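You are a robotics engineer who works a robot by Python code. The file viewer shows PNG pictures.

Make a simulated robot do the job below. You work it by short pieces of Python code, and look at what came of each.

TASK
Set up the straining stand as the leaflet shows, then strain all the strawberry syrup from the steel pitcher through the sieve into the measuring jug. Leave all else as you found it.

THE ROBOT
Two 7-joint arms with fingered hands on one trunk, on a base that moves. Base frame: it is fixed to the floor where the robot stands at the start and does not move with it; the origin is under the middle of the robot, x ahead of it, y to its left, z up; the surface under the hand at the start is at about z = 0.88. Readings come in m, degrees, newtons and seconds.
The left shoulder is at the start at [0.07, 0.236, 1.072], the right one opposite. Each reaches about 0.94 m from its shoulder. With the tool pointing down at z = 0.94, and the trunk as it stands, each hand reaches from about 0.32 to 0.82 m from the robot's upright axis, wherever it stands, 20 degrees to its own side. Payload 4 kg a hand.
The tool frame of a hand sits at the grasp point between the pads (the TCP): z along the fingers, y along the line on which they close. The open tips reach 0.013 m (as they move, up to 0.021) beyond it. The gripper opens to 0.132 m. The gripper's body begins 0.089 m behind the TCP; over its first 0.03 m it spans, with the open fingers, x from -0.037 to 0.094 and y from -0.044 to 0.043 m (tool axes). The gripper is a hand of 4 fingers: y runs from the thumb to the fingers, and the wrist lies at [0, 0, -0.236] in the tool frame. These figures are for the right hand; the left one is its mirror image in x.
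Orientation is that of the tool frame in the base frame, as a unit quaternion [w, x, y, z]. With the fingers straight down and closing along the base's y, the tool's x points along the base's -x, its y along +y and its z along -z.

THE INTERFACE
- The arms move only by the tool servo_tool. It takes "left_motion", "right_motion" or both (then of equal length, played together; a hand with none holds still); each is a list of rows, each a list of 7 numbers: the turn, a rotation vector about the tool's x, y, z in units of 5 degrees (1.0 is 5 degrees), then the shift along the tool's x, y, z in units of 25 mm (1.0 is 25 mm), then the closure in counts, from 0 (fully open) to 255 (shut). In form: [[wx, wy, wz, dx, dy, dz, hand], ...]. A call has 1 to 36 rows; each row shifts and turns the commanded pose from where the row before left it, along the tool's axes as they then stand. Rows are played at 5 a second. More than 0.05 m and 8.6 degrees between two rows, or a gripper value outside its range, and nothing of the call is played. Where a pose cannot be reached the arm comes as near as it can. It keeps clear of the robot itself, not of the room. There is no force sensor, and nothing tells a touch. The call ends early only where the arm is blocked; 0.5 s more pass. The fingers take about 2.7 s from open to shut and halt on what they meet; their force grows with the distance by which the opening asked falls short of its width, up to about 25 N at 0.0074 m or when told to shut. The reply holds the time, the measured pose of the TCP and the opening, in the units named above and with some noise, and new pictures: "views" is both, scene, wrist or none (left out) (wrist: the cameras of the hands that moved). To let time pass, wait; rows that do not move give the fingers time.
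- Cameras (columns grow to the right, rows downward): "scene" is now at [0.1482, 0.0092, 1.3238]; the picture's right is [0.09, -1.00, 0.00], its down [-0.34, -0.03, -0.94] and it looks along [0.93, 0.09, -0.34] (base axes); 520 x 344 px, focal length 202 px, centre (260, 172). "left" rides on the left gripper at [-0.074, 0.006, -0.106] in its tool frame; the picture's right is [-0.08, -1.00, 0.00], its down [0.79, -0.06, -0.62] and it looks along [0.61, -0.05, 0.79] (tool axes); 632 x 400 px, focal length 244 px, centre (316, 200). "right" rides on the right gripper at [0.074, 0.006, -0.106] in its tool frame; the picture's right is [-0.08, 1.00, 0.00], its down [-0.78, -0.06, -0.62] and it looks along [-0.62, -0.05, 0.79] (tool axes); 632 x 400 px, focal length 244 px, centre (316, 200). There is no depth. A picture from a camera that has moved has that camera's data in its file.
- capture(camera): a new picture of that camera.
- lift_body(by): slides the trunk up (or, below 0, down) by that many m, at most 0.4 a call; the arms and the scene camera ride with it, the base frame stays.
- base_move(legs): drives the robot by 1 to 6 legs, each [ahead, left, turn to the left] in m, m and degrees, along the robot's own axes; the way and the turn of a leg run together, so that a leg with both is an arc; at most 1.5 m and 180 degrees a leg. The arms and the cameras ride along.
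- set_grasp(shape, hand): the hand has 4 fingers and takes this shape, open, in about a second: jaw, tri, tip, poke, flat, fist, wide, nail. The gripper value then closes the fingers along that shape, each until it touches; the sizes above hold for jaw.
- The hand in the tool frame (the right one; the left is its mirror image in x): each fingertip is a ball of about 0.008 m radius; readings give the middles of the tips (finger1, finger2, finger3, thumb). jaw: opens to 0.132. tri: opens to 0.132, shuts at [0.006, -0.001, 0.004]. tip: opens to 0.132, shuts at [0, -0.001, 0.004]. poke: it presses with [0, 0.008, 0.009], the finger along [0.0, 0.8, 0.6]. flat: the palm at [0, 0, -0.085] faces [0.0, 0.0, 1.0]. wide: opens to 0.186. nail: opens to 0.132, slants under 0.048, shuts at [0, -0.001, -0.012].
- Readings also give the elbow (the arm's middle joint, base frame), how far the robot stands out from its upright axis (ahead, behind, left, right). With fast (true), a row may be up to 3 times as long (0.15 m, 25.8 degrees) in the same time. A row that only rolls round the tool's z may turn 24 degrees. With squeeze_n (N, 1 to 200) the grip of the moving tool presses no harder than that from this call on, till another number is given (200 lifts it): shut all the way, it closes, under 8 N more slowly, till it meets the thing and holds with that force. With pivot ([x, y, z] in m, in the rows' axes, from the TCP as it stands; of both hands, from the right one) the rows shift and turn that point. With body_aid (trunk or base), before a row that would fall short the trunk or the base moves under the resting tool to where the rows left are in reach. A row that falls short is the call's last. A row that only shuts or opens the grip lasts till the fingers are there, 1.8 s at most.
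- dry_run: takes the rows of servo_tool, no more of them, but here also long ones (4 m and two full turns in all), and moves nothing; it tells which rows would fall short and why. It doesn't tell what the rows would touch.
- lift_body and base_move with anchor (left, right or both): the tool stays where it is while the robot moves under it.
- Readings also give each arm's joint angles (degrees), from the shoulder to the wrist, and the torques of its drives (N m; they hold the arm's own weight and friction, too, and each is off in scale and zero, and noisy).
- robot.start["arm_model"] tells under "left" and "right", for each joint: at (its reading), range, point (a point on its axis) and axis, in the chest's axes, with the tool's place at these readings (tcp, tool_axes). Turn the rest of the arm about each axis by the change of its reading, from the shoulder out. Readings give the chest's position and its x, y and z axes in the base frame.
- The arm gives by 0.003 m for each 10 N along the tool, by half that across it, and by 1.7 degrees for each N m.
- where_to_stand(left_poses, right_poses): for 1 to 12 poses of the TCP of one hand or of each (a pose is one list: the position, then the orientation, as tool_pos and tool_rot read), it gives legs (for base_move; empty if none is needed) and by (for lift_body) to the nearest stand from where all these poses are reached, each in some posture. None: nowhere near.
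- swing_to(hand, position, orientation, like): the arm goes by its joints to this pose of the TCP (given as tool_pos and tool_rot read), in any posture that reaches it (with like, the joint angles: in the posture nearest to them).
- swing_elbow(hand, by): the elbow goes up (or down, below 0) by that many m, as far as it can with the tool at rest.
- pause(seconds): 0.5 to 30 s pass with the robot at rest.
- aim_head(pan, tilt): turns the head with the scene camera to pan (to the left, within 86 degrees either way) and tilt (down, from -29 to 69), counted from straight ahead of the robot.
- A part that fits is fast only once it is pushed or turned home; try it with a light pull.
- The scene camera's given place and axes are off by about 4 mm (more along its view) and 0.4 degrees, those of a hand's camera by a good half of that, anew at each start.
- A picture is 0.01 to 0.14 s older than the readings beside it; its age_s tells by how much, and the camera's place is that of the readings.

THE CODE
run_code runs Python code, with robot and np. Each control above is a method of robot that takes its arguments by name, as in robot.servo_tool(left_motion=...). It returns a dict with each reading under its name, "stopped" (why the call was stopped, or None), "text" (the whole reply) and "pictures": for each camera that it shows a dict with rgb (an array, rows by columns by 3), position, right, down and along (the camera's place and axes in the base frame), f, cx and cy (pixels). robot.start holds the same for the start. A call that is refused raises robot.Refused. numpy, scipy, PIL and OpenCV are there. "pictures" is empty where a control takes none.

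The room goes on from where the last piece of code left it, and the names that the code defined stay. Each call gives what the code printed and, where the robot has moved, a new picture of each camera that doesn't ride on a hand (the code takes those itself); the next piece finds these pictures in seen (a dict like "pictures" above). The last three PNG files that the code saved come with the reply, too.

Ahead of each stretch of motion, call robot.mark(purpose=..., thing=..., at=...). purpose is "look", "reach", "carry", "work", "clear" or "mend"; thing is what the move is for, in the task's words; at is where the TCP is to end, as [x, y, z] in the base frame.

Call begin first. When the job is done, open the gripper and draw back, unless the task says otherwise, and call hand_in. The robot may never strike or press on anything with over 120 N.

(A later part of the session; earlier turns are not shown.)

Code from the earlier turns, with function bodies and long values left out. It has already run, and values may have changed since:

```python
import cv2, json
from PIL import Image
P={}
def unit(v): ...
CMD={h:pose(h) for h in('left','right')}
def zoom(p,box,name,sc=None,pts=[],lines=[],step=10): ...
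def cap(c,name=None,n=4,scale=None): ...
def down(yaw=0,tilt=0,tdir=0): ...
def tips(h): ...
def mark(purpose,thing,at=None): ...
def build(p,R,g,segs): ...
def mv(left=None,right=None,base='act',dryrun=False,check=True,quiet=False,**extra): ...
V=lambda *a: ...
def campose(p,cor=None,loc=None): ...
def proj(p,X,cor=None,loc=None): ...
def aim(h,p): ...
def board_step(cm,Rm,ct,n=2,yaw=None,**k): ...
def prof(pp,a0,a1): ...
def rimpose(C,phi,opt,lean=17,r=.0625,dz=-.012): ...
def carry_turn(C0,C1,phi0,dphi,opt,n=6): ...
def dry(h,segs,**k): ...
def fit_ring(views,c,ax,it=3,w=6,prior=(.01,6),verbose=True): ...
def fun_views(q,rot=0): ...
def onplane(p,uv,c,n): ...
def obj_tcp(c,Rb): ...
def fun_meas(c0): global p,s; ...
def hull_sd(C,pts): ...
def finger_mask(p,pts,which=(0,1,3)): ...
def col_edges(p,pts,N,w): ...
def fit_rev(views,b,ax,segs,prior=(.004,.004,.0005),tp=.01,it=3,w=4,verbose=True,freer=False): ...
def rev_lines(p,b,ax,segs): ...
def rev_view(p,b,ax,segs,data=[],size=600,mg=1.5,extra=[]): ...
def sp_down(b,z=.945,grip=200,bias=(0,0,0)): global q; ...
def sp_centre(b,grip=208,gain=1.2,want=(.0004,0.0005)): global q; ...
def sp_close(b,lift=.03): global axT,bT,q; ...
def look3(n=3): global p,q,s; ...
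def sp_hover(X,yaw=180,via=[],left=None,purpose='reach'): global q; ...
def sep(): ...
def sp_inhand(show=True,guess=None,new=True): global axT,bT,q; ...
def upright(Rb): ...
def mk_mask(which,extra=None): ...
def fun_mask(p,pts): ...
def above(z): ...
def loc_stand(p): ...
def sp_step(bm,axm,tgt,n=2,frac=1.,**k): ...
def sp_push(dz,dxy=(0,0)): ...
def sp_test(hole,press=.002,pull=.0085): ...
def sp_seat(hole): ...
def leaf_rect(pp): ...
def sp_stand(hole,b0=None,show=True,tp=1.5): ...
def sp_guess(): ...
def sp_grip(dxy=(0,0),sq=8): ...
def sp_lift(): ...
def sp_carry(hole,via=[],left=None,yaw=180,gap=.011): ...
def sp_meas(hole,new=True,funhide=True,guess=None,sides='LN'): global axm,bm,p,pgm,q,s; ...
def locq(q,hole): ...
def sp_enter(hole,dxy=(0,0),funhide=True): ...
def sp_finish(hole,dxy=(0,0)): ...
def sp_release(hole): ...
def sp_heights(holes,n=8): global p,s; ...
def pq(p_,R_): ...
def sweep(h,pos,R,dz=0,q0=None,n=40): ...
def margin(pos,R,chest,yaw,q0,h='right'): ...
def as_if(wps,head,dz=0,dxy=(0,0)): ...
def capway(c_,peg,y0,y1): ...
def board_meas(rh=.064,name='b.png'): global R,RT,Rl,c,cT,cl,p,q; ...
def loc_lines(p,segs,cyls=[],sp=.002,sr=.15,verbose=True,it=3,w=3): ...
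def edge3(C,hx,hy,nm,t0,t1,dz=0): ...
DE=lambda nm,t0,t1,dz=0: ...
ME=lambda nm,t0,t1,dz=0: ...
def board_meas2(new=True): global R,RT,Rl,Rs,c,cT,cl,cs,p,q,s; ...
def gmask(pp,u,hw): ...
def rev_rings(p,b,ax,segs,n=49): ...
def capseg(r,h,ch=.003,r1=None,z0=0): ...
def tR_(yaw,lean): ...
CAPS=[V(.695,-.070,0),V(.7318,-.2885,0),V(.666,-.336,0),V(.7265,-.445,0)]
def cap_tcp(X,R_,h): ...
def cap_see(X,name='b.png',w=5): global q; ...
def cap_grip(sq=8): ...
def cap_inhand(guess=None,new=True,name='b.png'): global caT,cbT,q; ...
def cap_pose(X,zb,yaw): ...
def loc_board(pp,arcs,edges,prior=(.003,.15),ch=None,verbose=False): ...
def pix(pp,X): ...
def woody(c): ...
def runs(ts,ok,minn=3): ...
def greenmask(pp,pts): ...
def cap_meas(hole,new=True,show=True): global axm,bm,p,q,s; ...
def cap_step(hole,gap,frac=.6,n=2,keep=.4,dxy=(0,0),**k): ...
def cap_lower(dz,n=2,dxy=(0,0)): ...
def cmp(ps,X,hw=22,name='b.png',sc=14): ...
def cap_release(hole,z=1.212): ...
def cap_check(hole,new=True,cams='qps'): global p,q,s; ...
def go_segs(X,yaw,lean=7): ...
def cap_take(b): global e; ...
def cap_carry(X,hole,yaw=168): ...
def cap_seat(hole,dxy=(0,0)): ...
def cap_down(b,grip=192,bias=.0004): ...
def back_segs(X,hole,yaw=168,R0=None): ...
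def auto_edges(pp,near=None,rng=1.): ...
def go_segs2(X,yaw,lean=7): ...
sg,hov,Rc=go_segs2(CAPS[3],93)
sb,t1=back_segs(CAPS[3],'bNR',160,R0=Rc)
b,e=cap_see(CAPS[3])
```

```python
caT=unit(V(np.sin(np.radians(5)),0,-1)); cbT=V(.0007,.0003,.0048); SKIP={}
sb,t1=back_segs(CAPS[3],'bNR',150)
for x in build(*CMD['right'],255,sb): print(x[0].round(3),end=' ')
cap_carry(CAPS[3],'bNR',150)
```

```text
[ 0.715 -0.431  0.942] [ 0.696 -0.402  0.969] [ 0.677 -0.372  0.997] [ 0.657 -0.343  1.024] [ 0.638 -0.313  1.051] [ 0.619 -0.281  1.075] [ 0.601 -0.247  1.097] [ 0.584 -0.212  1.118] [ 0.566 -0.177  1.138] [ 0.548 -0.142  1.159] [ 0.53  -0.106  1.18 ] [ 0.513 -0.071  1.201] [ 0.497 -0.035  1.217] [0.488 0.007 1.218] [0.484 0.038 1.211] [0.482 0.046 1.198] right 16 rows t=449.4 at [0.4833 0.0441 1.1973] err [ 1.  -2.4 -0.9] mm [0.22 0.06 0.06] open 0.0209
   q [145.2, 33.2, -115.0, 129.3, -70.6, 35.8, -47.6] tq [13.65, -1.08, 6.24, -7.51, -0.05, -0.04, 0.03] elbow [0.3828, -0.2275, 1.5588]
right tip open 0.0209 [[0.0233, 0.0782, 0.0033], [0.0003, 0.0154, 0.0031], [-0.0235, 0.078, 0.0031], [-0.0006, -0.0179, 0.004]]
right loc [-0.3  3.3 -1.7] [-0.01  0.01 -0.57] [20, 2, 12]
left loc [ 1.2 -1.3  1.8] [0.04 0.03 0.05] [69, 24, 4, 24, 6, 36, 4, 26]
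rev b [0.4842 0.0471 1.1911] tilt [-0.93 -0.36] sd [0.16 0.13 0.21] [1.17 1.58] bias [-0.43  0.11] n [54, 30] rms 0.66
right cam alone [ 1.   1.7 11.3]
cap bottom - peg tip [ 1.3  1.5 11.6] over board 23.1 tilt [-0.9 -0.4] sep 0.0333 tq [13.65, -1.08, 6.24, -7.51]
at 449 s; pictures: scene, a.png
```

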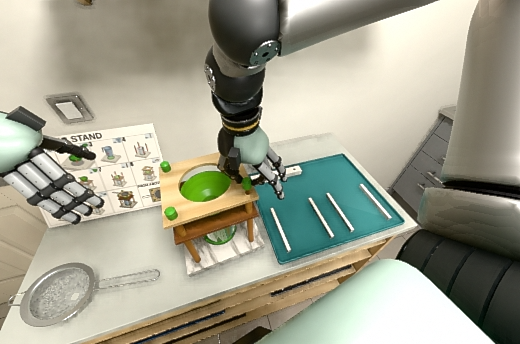

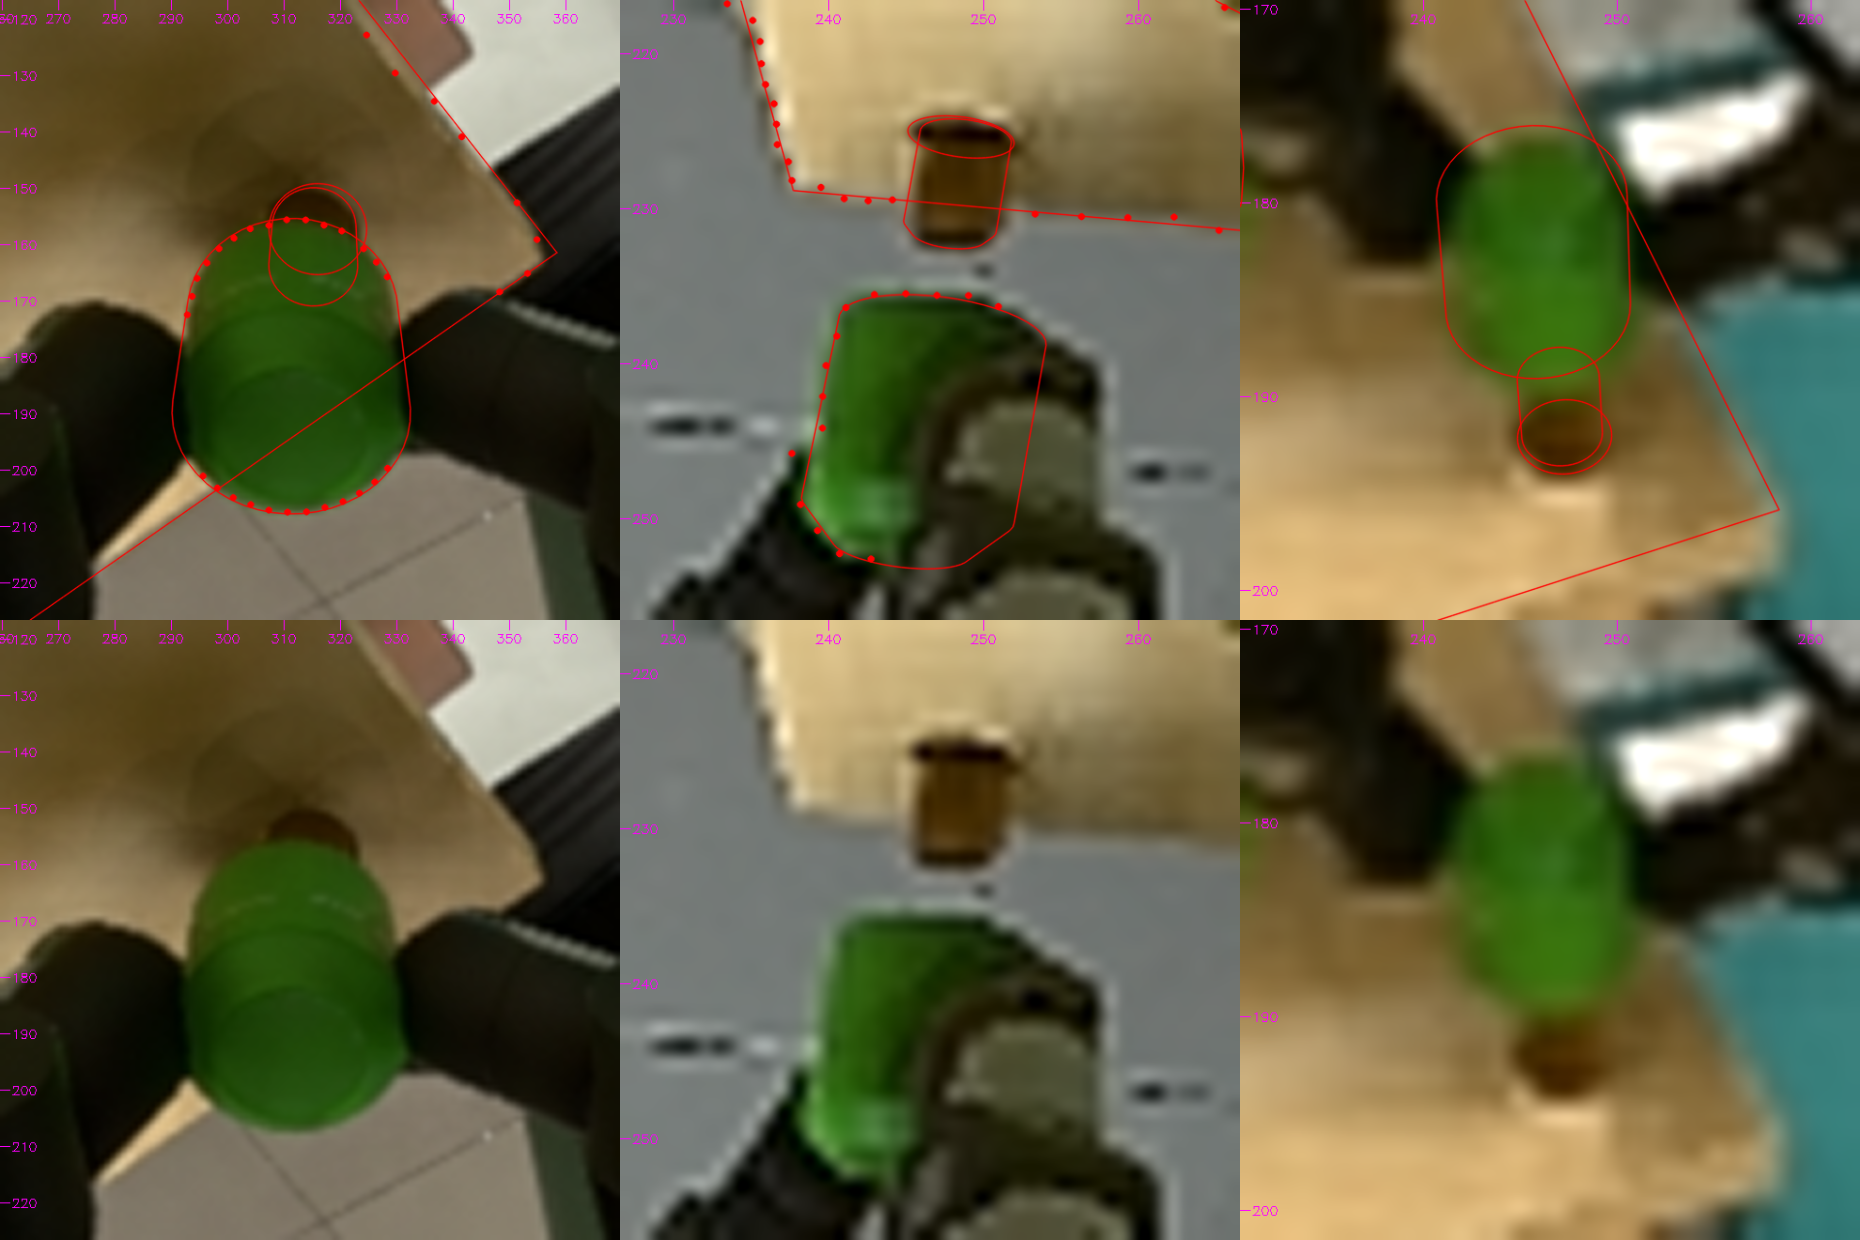

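```python
cap_step('bNR',.0025,frac=.3,keep=.8,dxy=(.0003,.0007))
SKIP={'right':['R']}
cap_meas('bNR')
```

```text
shift [-0.9 -0.8 -9.1]
right 2 rows t=450.3 at [0.4824 0.0445 1.1893] err [ 0.8 -0.8  0.3] mm [ 0.24 -0.29  0.04] open 0.0209
   q [144.4, 33.4, -115.1, 130.2, -70.2, 34.6, -46.6] tq [13.45, -1.65, 6.31, -7.44, 0.05, -0.11, -0.04] elbow [0.3899, -0.2288, 1.5602]
right loc [-0.4  1.5  0.4] [ 0.    0.02 -0.01] [19, 4]
left loc [ 1.6 -1.1  1.9] [0.03 0.1  0.03] [68, 24, 4, 24, 6, 36, 2, 26]
rev b [0.4817 0.046  1.1832] tilt [-2.88  0.71] sd [0.2  0.16 0.25] [1.34 1.77] bias [-0.21  0.2 ] n [55, 32] rms 0.82
right cam alone [-0.4 -0.2  5.4]
cap bottom - peg tip [-0.7  0.1  3.8] over board 15.3 tilt [-2.9  0.7] sep 0.0333 tq [13.45, -1.65, 6.31, -7.44]
at 450 s; pictures: scene, a.png
```

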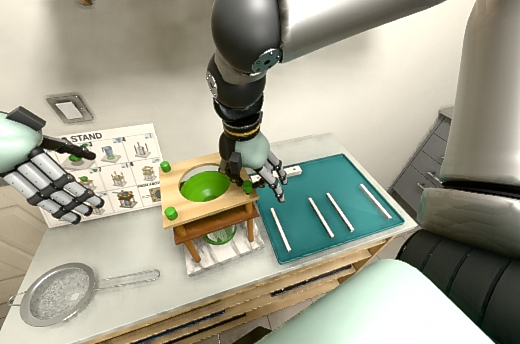

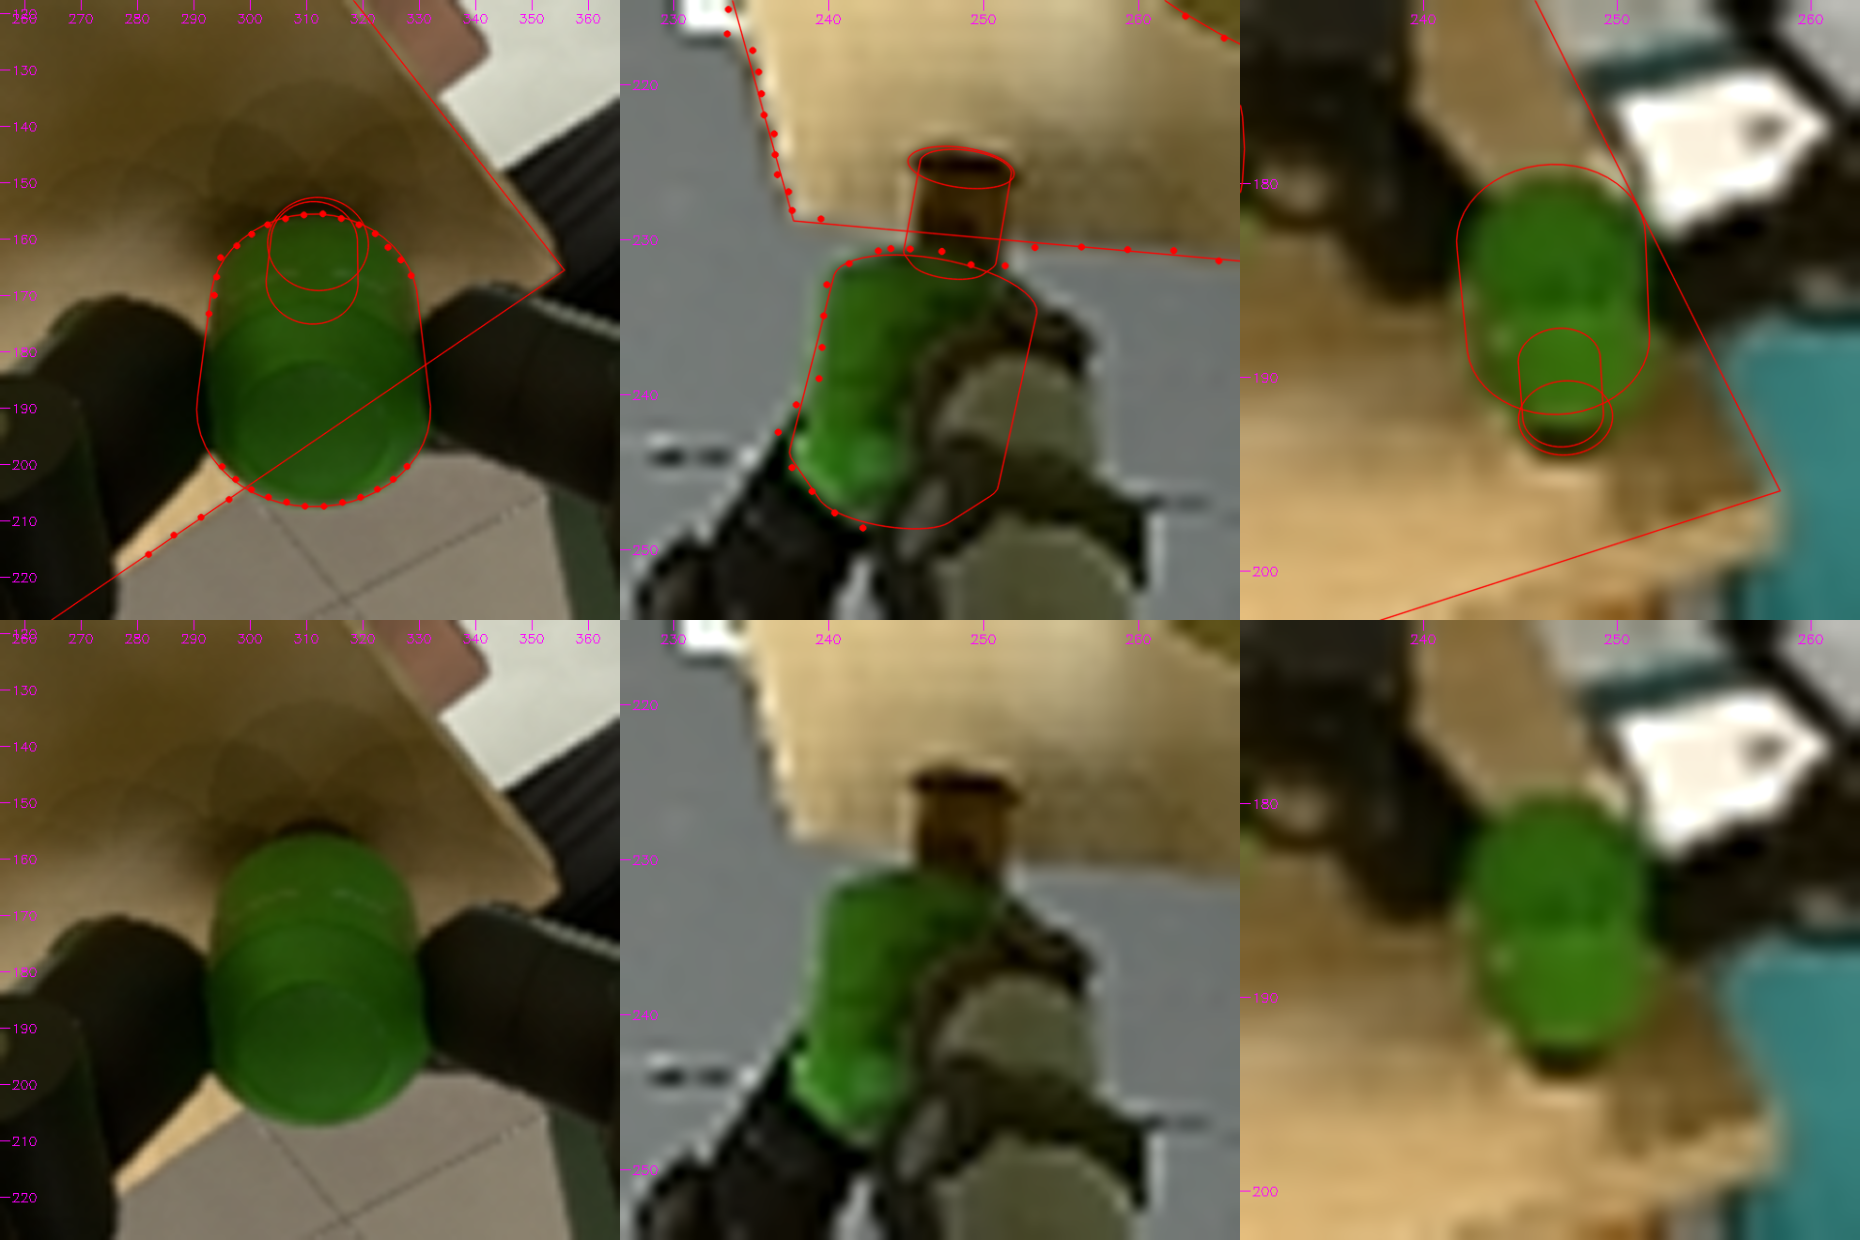

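```python
ok=cap_seat('bNR',(.0008,0))
```

```text
right 2 rows t=451.2 at [0.4832 0.0453 1.1785] err [ 0.8  0.1 -1.2] mm [ 0.25 -0.17  0.05] open 0.0209
   q [143.1, 33.2, -115.4, 130.7, -69.7, 33.0, -46.1] tq [14.14, -1.29, 6.47, -7.56, -0.04, 0.08, 0.0] elbow [0.3947, -0.2254, 1.5503]
right loc [-0.2  1.2  1.2] [-0.    0.01 -0.01] [17, 4]
left loc [ 1.1 -1.2  2.3] [0.06 0.07 0.1 ] [69, 24, 4, 23, 6, 36, 23]
rev b [0.4828 0.0464 1.1729] tilt [-2.8   1.47] sd [0.22 0.19 0.24] [1.46 1.83] bias [-0.08  0.03] n [55, 29] rms 0.88
right cam alone [ 0.7  0.1 -4.7]
cap bottom - peg tip [ 0.3  0.4 -6.5] over board 5.0 tilt [-2.8  1.5] sep 0.0333 tq [14.14, -1.29, 6.47, -7.56]
right 2 rows t=451.9 at [0.4814 0.0445 1.1738] err [-1.  -0.7  0.8] mm [ 0.28 -0.2   0.  ] open 0.0212
   q [142.4, 33.2, -115.6, 131.0, -69.4, 32.1, -45.8] tq [13.1, -1.24, 5.61, -5.97, 0.12, 0.18, 0.04] elbow [0.398, -0.2233, 1.5494]
right loc [1.3 2.1 0.7] [-0.   -0.01  0.01] [17, 4]
left loc [ 1.4 -1.5  2.1] [0.05 0.1  0.09] [69, 25, 4, 24, 6, 36, 21]
rev b [0.4829 0.0462 1.169 ] tilt [-2.36  0.98] sd [0.19 0.16 0.22] [1.32 1.76] bias [-0.1   0.06] n [50, 26] rms 0.94
right cam alone [ 0.2  0.3 -9.7]
cap bottom - peg tip [  0.4   0.3 -10.4] over board 1.1 tilt [-2.4  1. ] sep 0.0333 tq [13.1, -1.24, 5.61, -5.97]
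right tip open 0.0212 [[0.0233, 0.0782, 0.0033], [0.0003, 0.0154, 0.0031], [-0.0235, 0.078, 0.0031], [-0.0006, -0.0179, 0.004]]
at 452 s; pictures: scene, a.png
```

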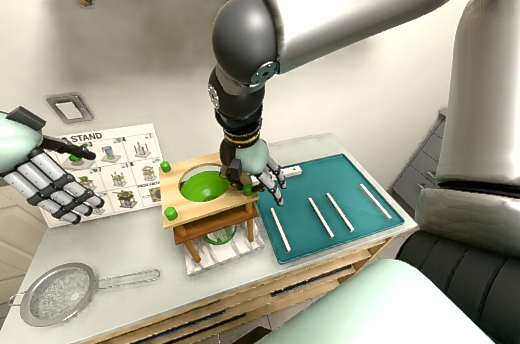

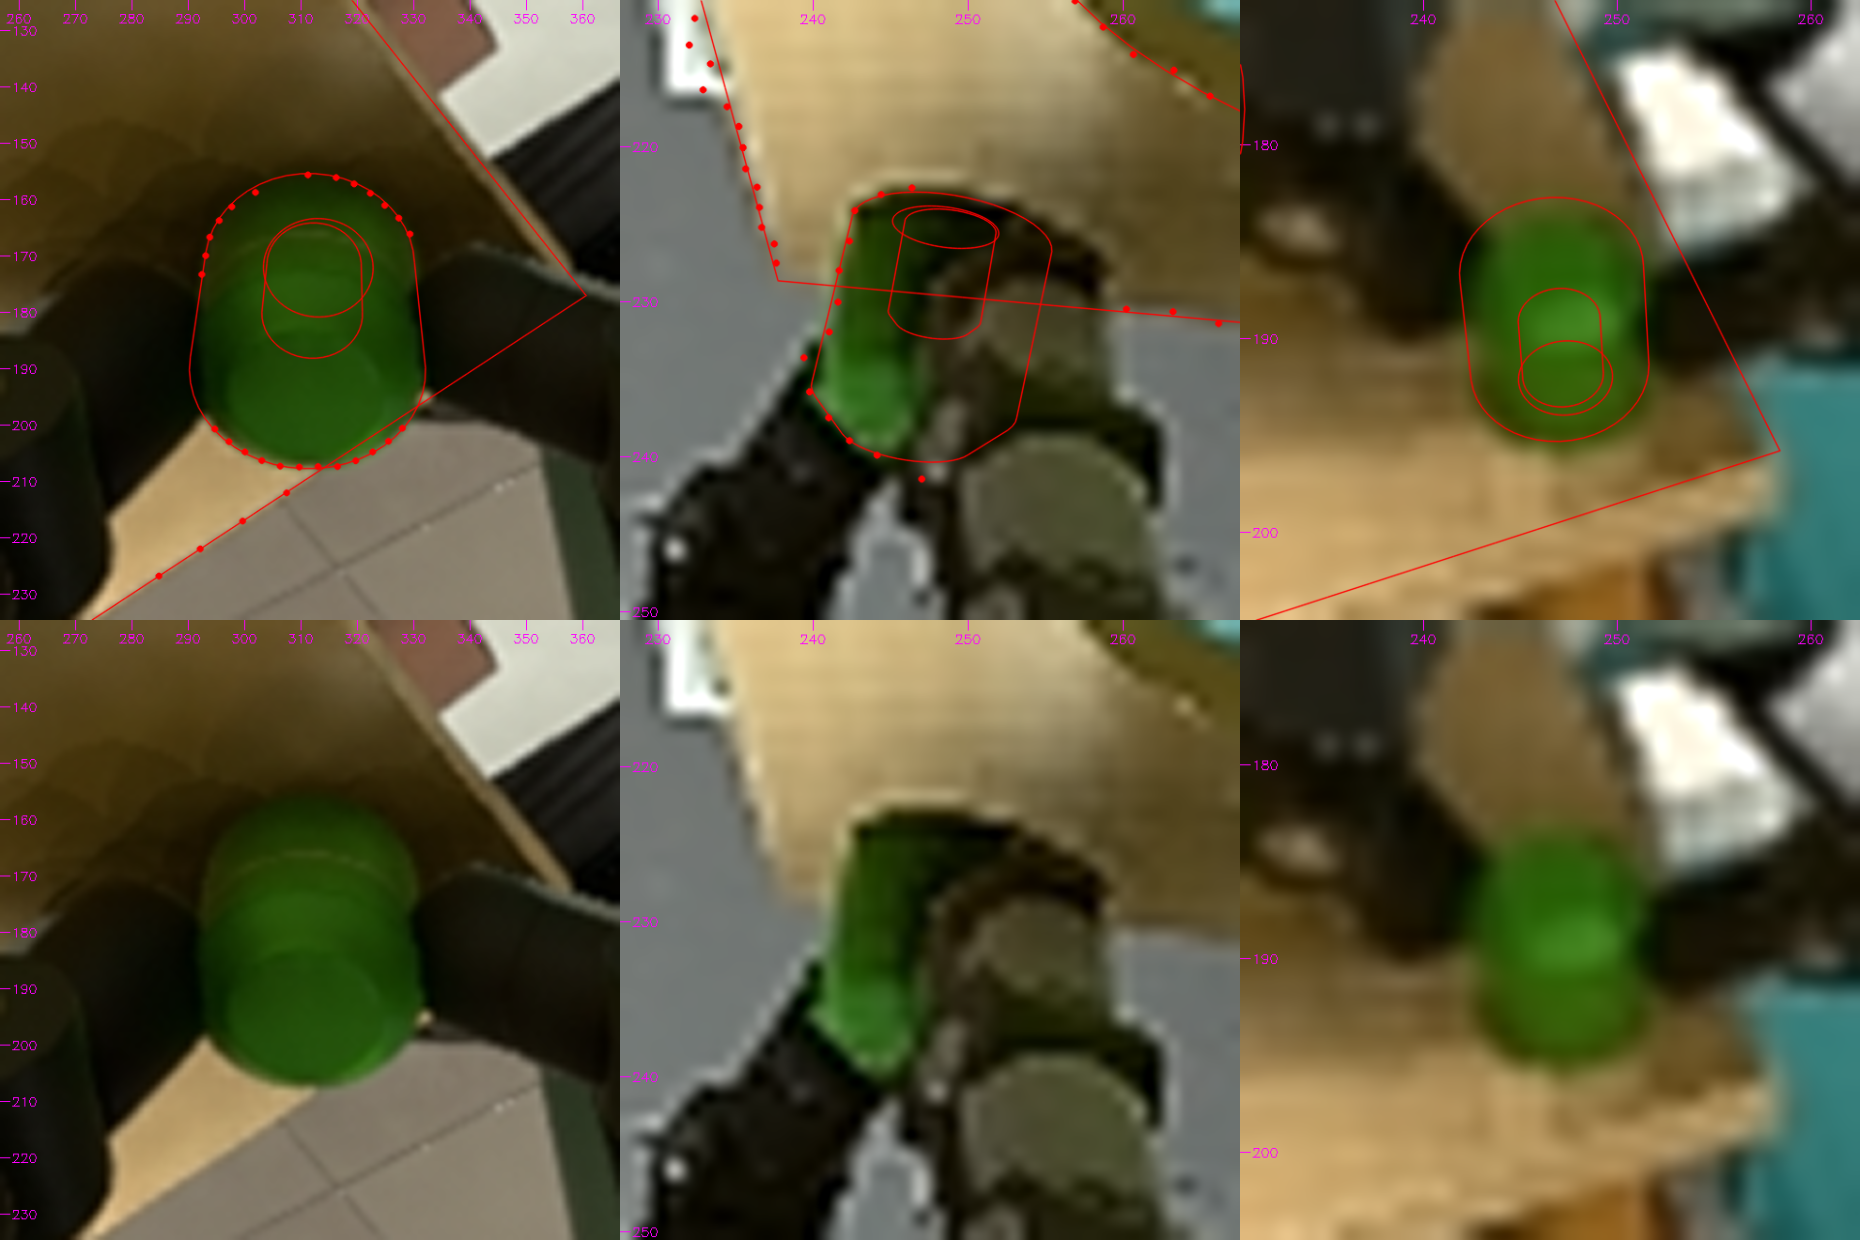

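```python
cap_lower(.002,n=1)
cap_release('bNR'); SKIP={}; cap_check('bNR')
```

```text
right 1 rows t=452.5 at [0.4811 0.0449 1.1733] err [-1.4 -0.3  2.3] mm [ 0.32 -0.26 -0.02] open 0.0213
   q [142.3, 33.2, -115.5, 131.0, -69.4, 32.0, -45.7] tq [11.61, -2.0, 5.36, -4.7, 0.28, 0.13, 0.15] elbow [0.398, -0.2233, 1.5494]
right 5 rows t=454.7 at [0.4813 0.0439 1.2114] err [-1.1 -1.3 -0.6] mm [ 0.28 -0.02  0.06] open 0.0396
   q [146.9, 33.3, -114.6, 128.4, -71.5, 38.1, -48.7] tq [13.22, -1.71, 6.12, -7.7, -0.05, 0.02, 0.02] elbow [0.3792, -0.2298, 1.5662]
right tip open 0.0396 [[0.0229, 0.1012, -0.0098], [0.0, 0.0282, 0.005], [-0.0238, 0.1019, -0.0119], [0.0002, -0.0285, 0.0036]]
right loc [0.1 2.4 0.2] [ 0.    0.   -0.29] [26, 8, 4, 8, 19]
left loc [ 1.2 -1.   2.1] [0.03 0.06 0.01] [68, 24, 4, 25, 6, 36, 23]
scene loc [0.9 1.4 0.4] [ 0.01  0.01 -0.2 ] [13, 40, 23, 20, 3, 26, 4, 15]
rev b [0.4832 0.0464 1.1557] tilt [-0.23  0.27] sd [0.15 0.15 0.18] [0.71 0.76] bias [-0.   -0.07 -0.08] n [81, 54, 30] rms 0.67
bNR cap bottom - seat [0.1 0.7 0.7]
at 455 s; pictures: scene, a.png
```

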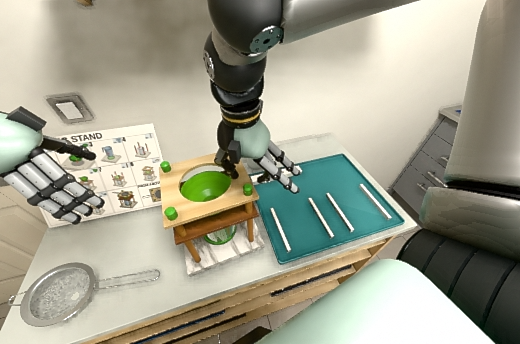

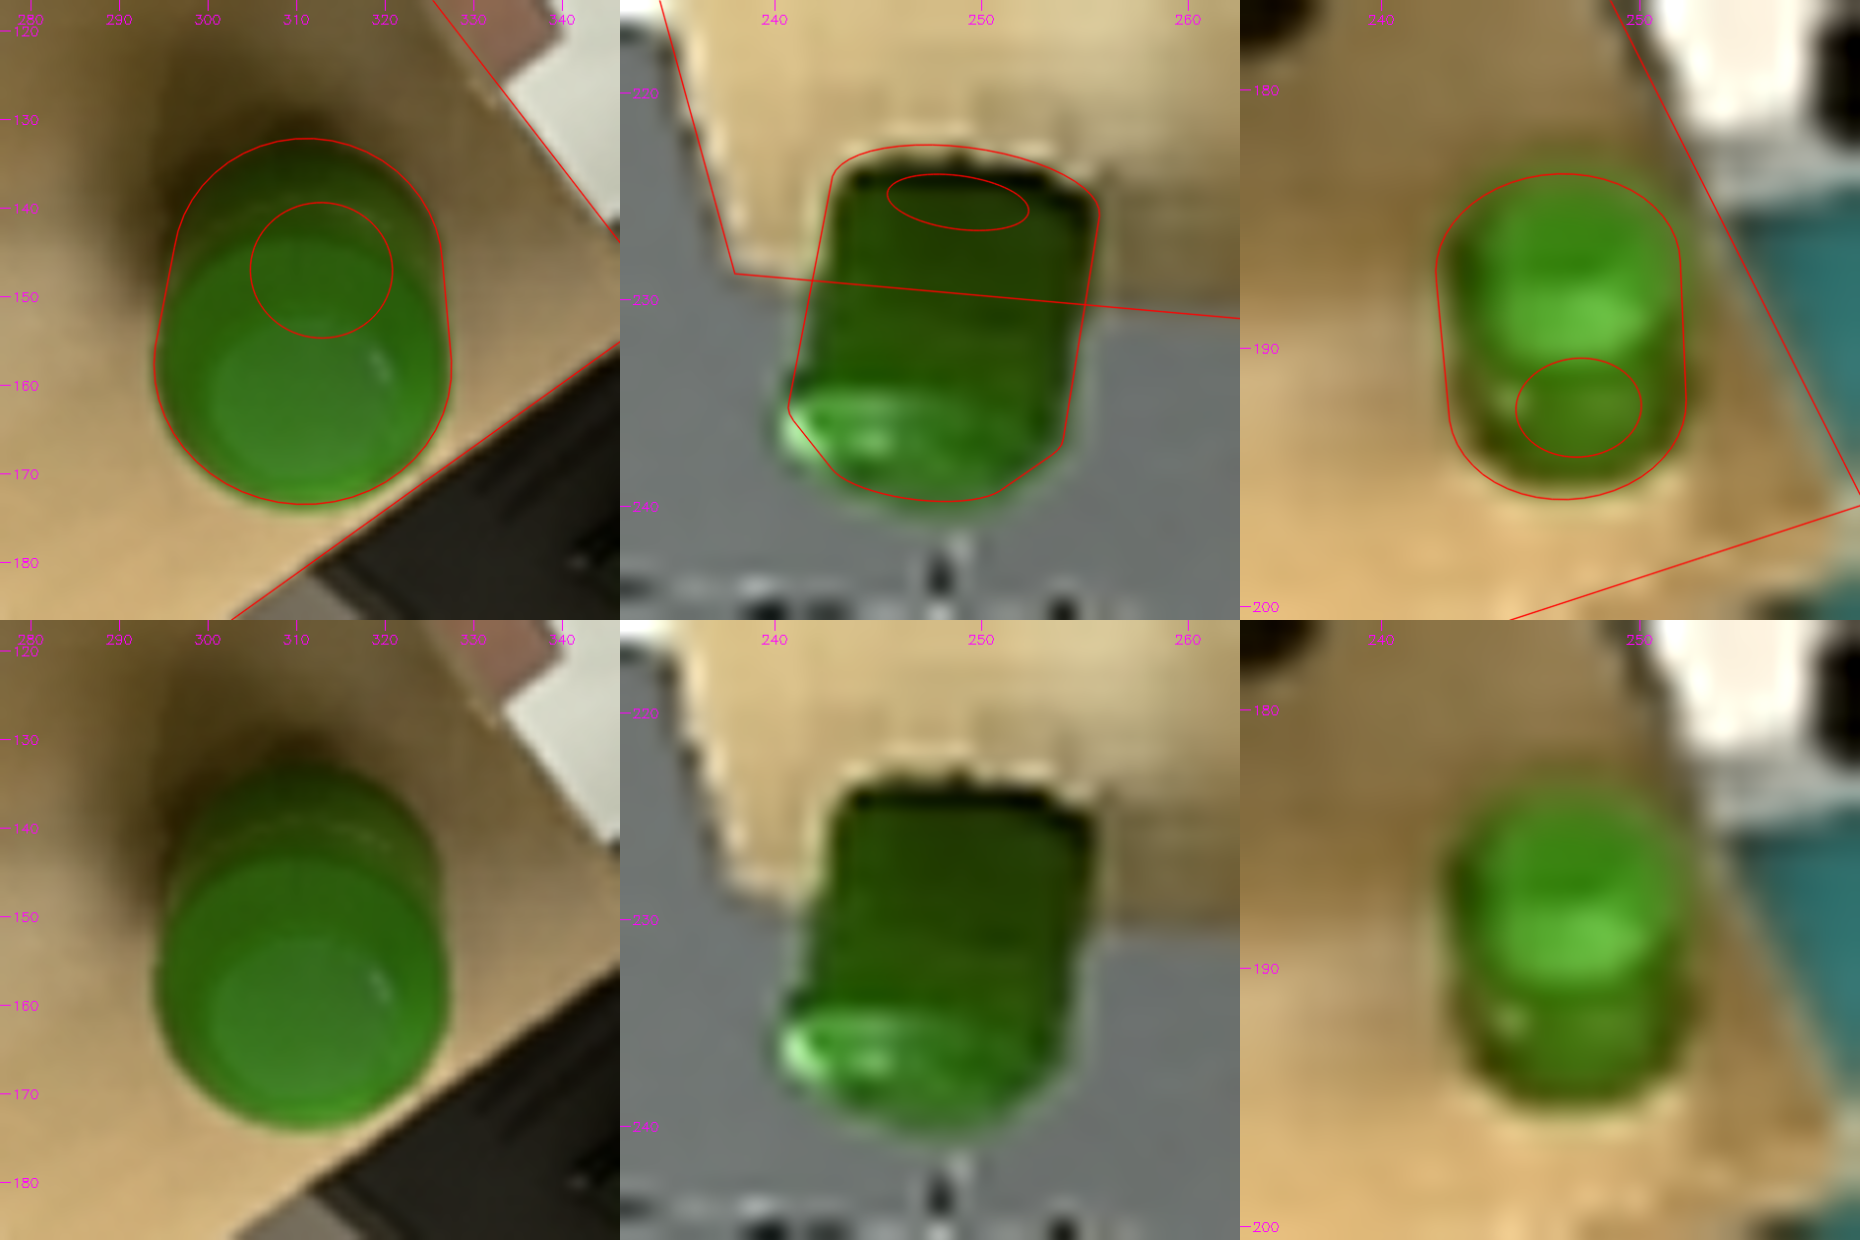

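```python
X0=V(.48,.52,.91); best=[]
for k,pp in P.items():
    if not isinstance(pp,dict) or 'rgb' not in pp or 'cam' not in pp: continue
    o,M=campose(pp); d=(X0-o)@M[:,2]
    if d<=0.02: continue
    u=proj(pp,X0); H,W=pp['rgb'].shape[:2]
    if 15<u[0]<W-15 and 15<u[1]<H-15: best.append((pp['f']/d,k,u,o))
best.sort(key=lambda x:-x[0]); ims=[]
for sc_,k,u,o in best[:12]:
    print(k,round(sc_),u.round(),o.round(3)); hw=sc_*.22
    im=zoom(P[k],(u[0]-hw,u[1]-hw,u[0]+hw,u[1]+hw),None,4,step=20); cv2.putText(im,k,(20,60),0,1.5,(255,0,0),2)
    ims.append(cv2.resize(im,(480,480)))
while len(ims)<12: ims.append(np.zeros((480,480,3),np.uint8))
Image.fromarray(np.vstack([np.hstack(ims[i*4:i*4+4]) for i in range(3)])).save('a.png')
s=cap('scene','sc_sv',n=10); zoom(s,(0,245,175,340),'b.png',10);
```

```text
left0 843 [98. 83.] [0.57  0.269 1.224]
qm79 803 [ 50. 101.] [0.545 0.225 1.265]
qm81 798 [63. 88.] [0.553 0.213 1.248]
qm80 785 [67. 85.] [0.552 0.213 1.256]
qm87 606 [137. 190.] [0.693 0.227 1.254]
qm84 604 [ 32. 213.] [0.702 0.055 1.254]
qm86 597 [139. 185.] [0.691 0.227 1.263]
qm85 597 [139. 185.] [0.691 0.227 1.265]
qm83 594 [ 38. 210.] [0.704 0.058 1.263]
qm82 588 [ 42. 206.] [0.708 0.061 1.266]
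right18 585 [410. 274.] [0.612 0.15  1.16 ]
right17 556 [405. 259.] [0.613 0.152 1.19 ]
b.png origin 0 245 scale 10
at 455 s; pictures: a.png, b.png
```

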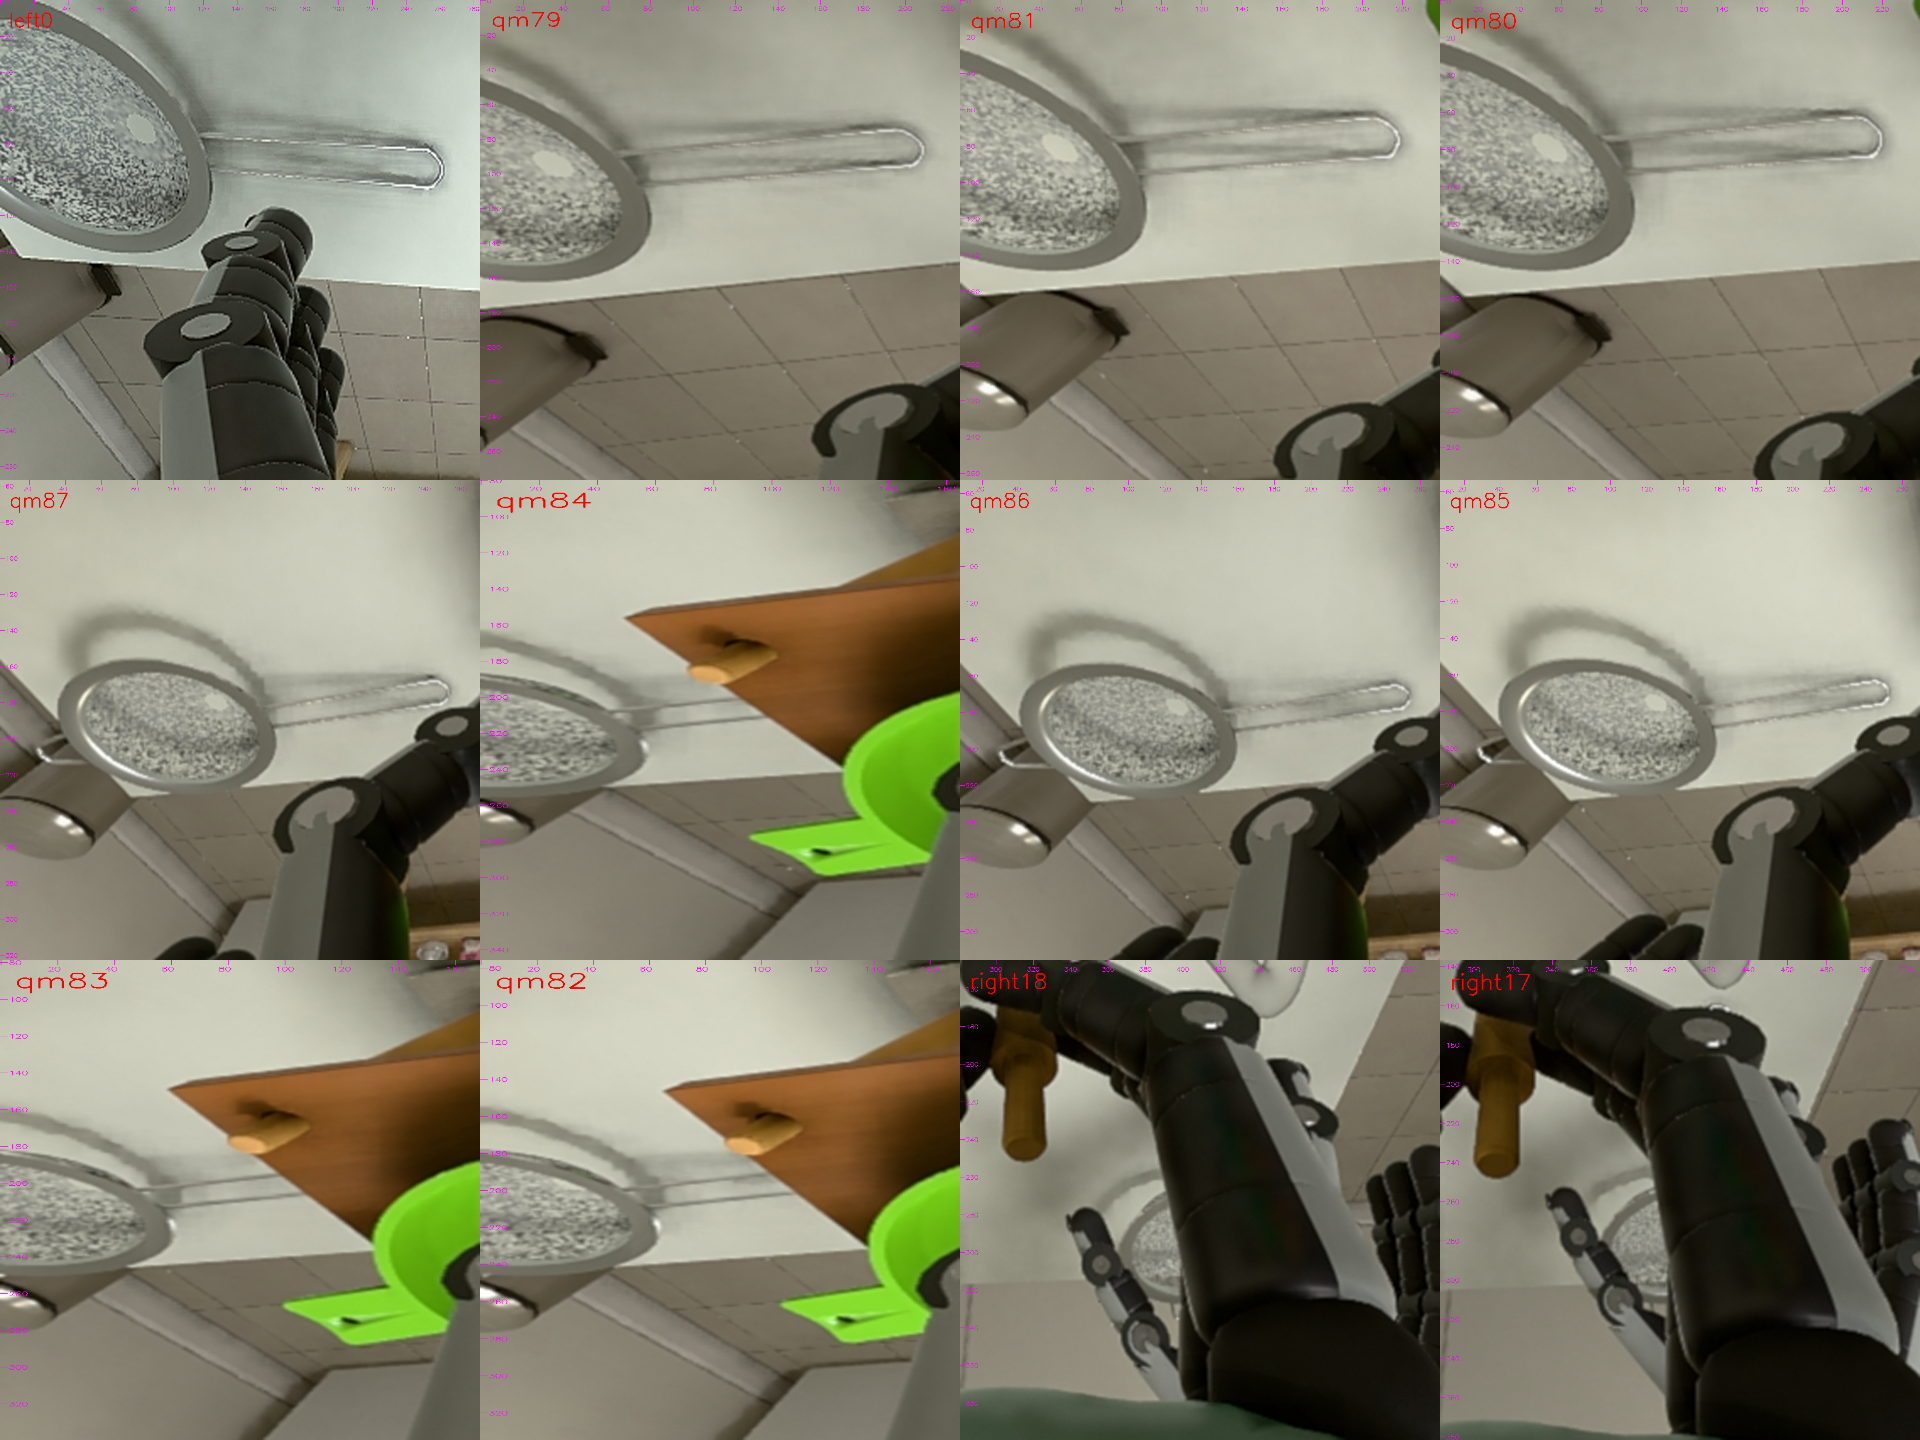

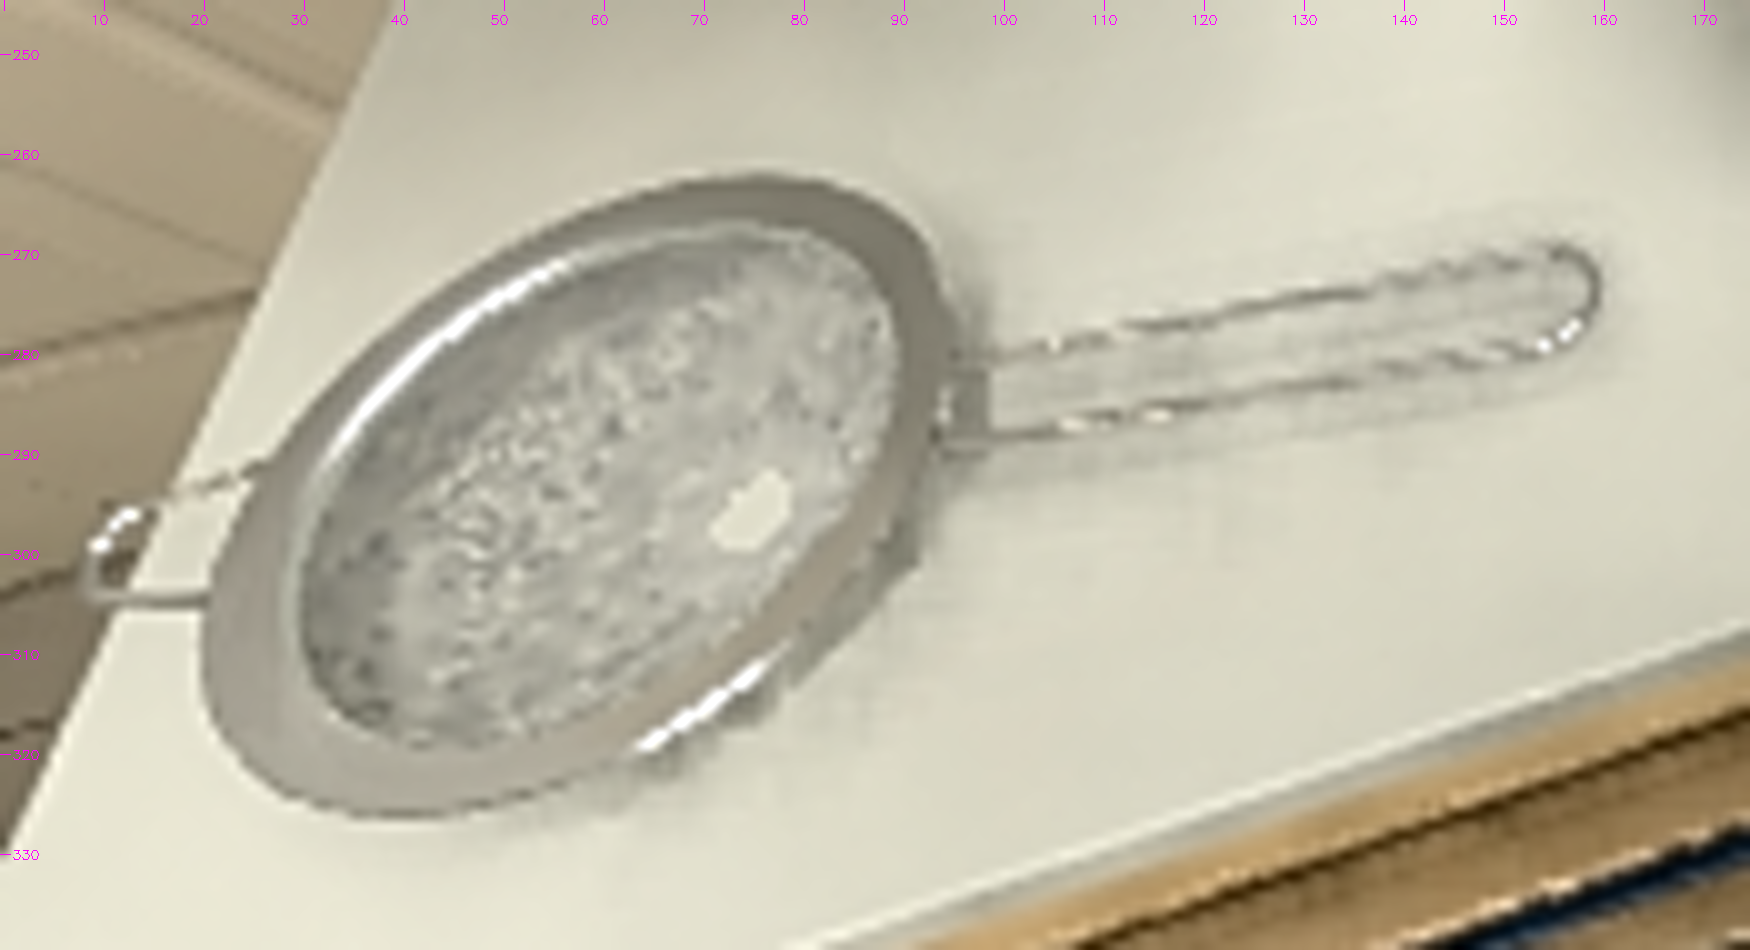

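```python
zoom(P['qm81'],(0,20,230,150),'a.png',8)
zoom(P['qm87'],(10,140,260,245),'b.png',7)
zoom(P['left0'],(0,0,275,150),'c.png',6);
```

```text
a.png origin 0 20 scale 8
b.png origin 10 140 scale 7
c.png origin 0 0 scale 6
at 455 s; pictures: a.png, b.png, c.png
```

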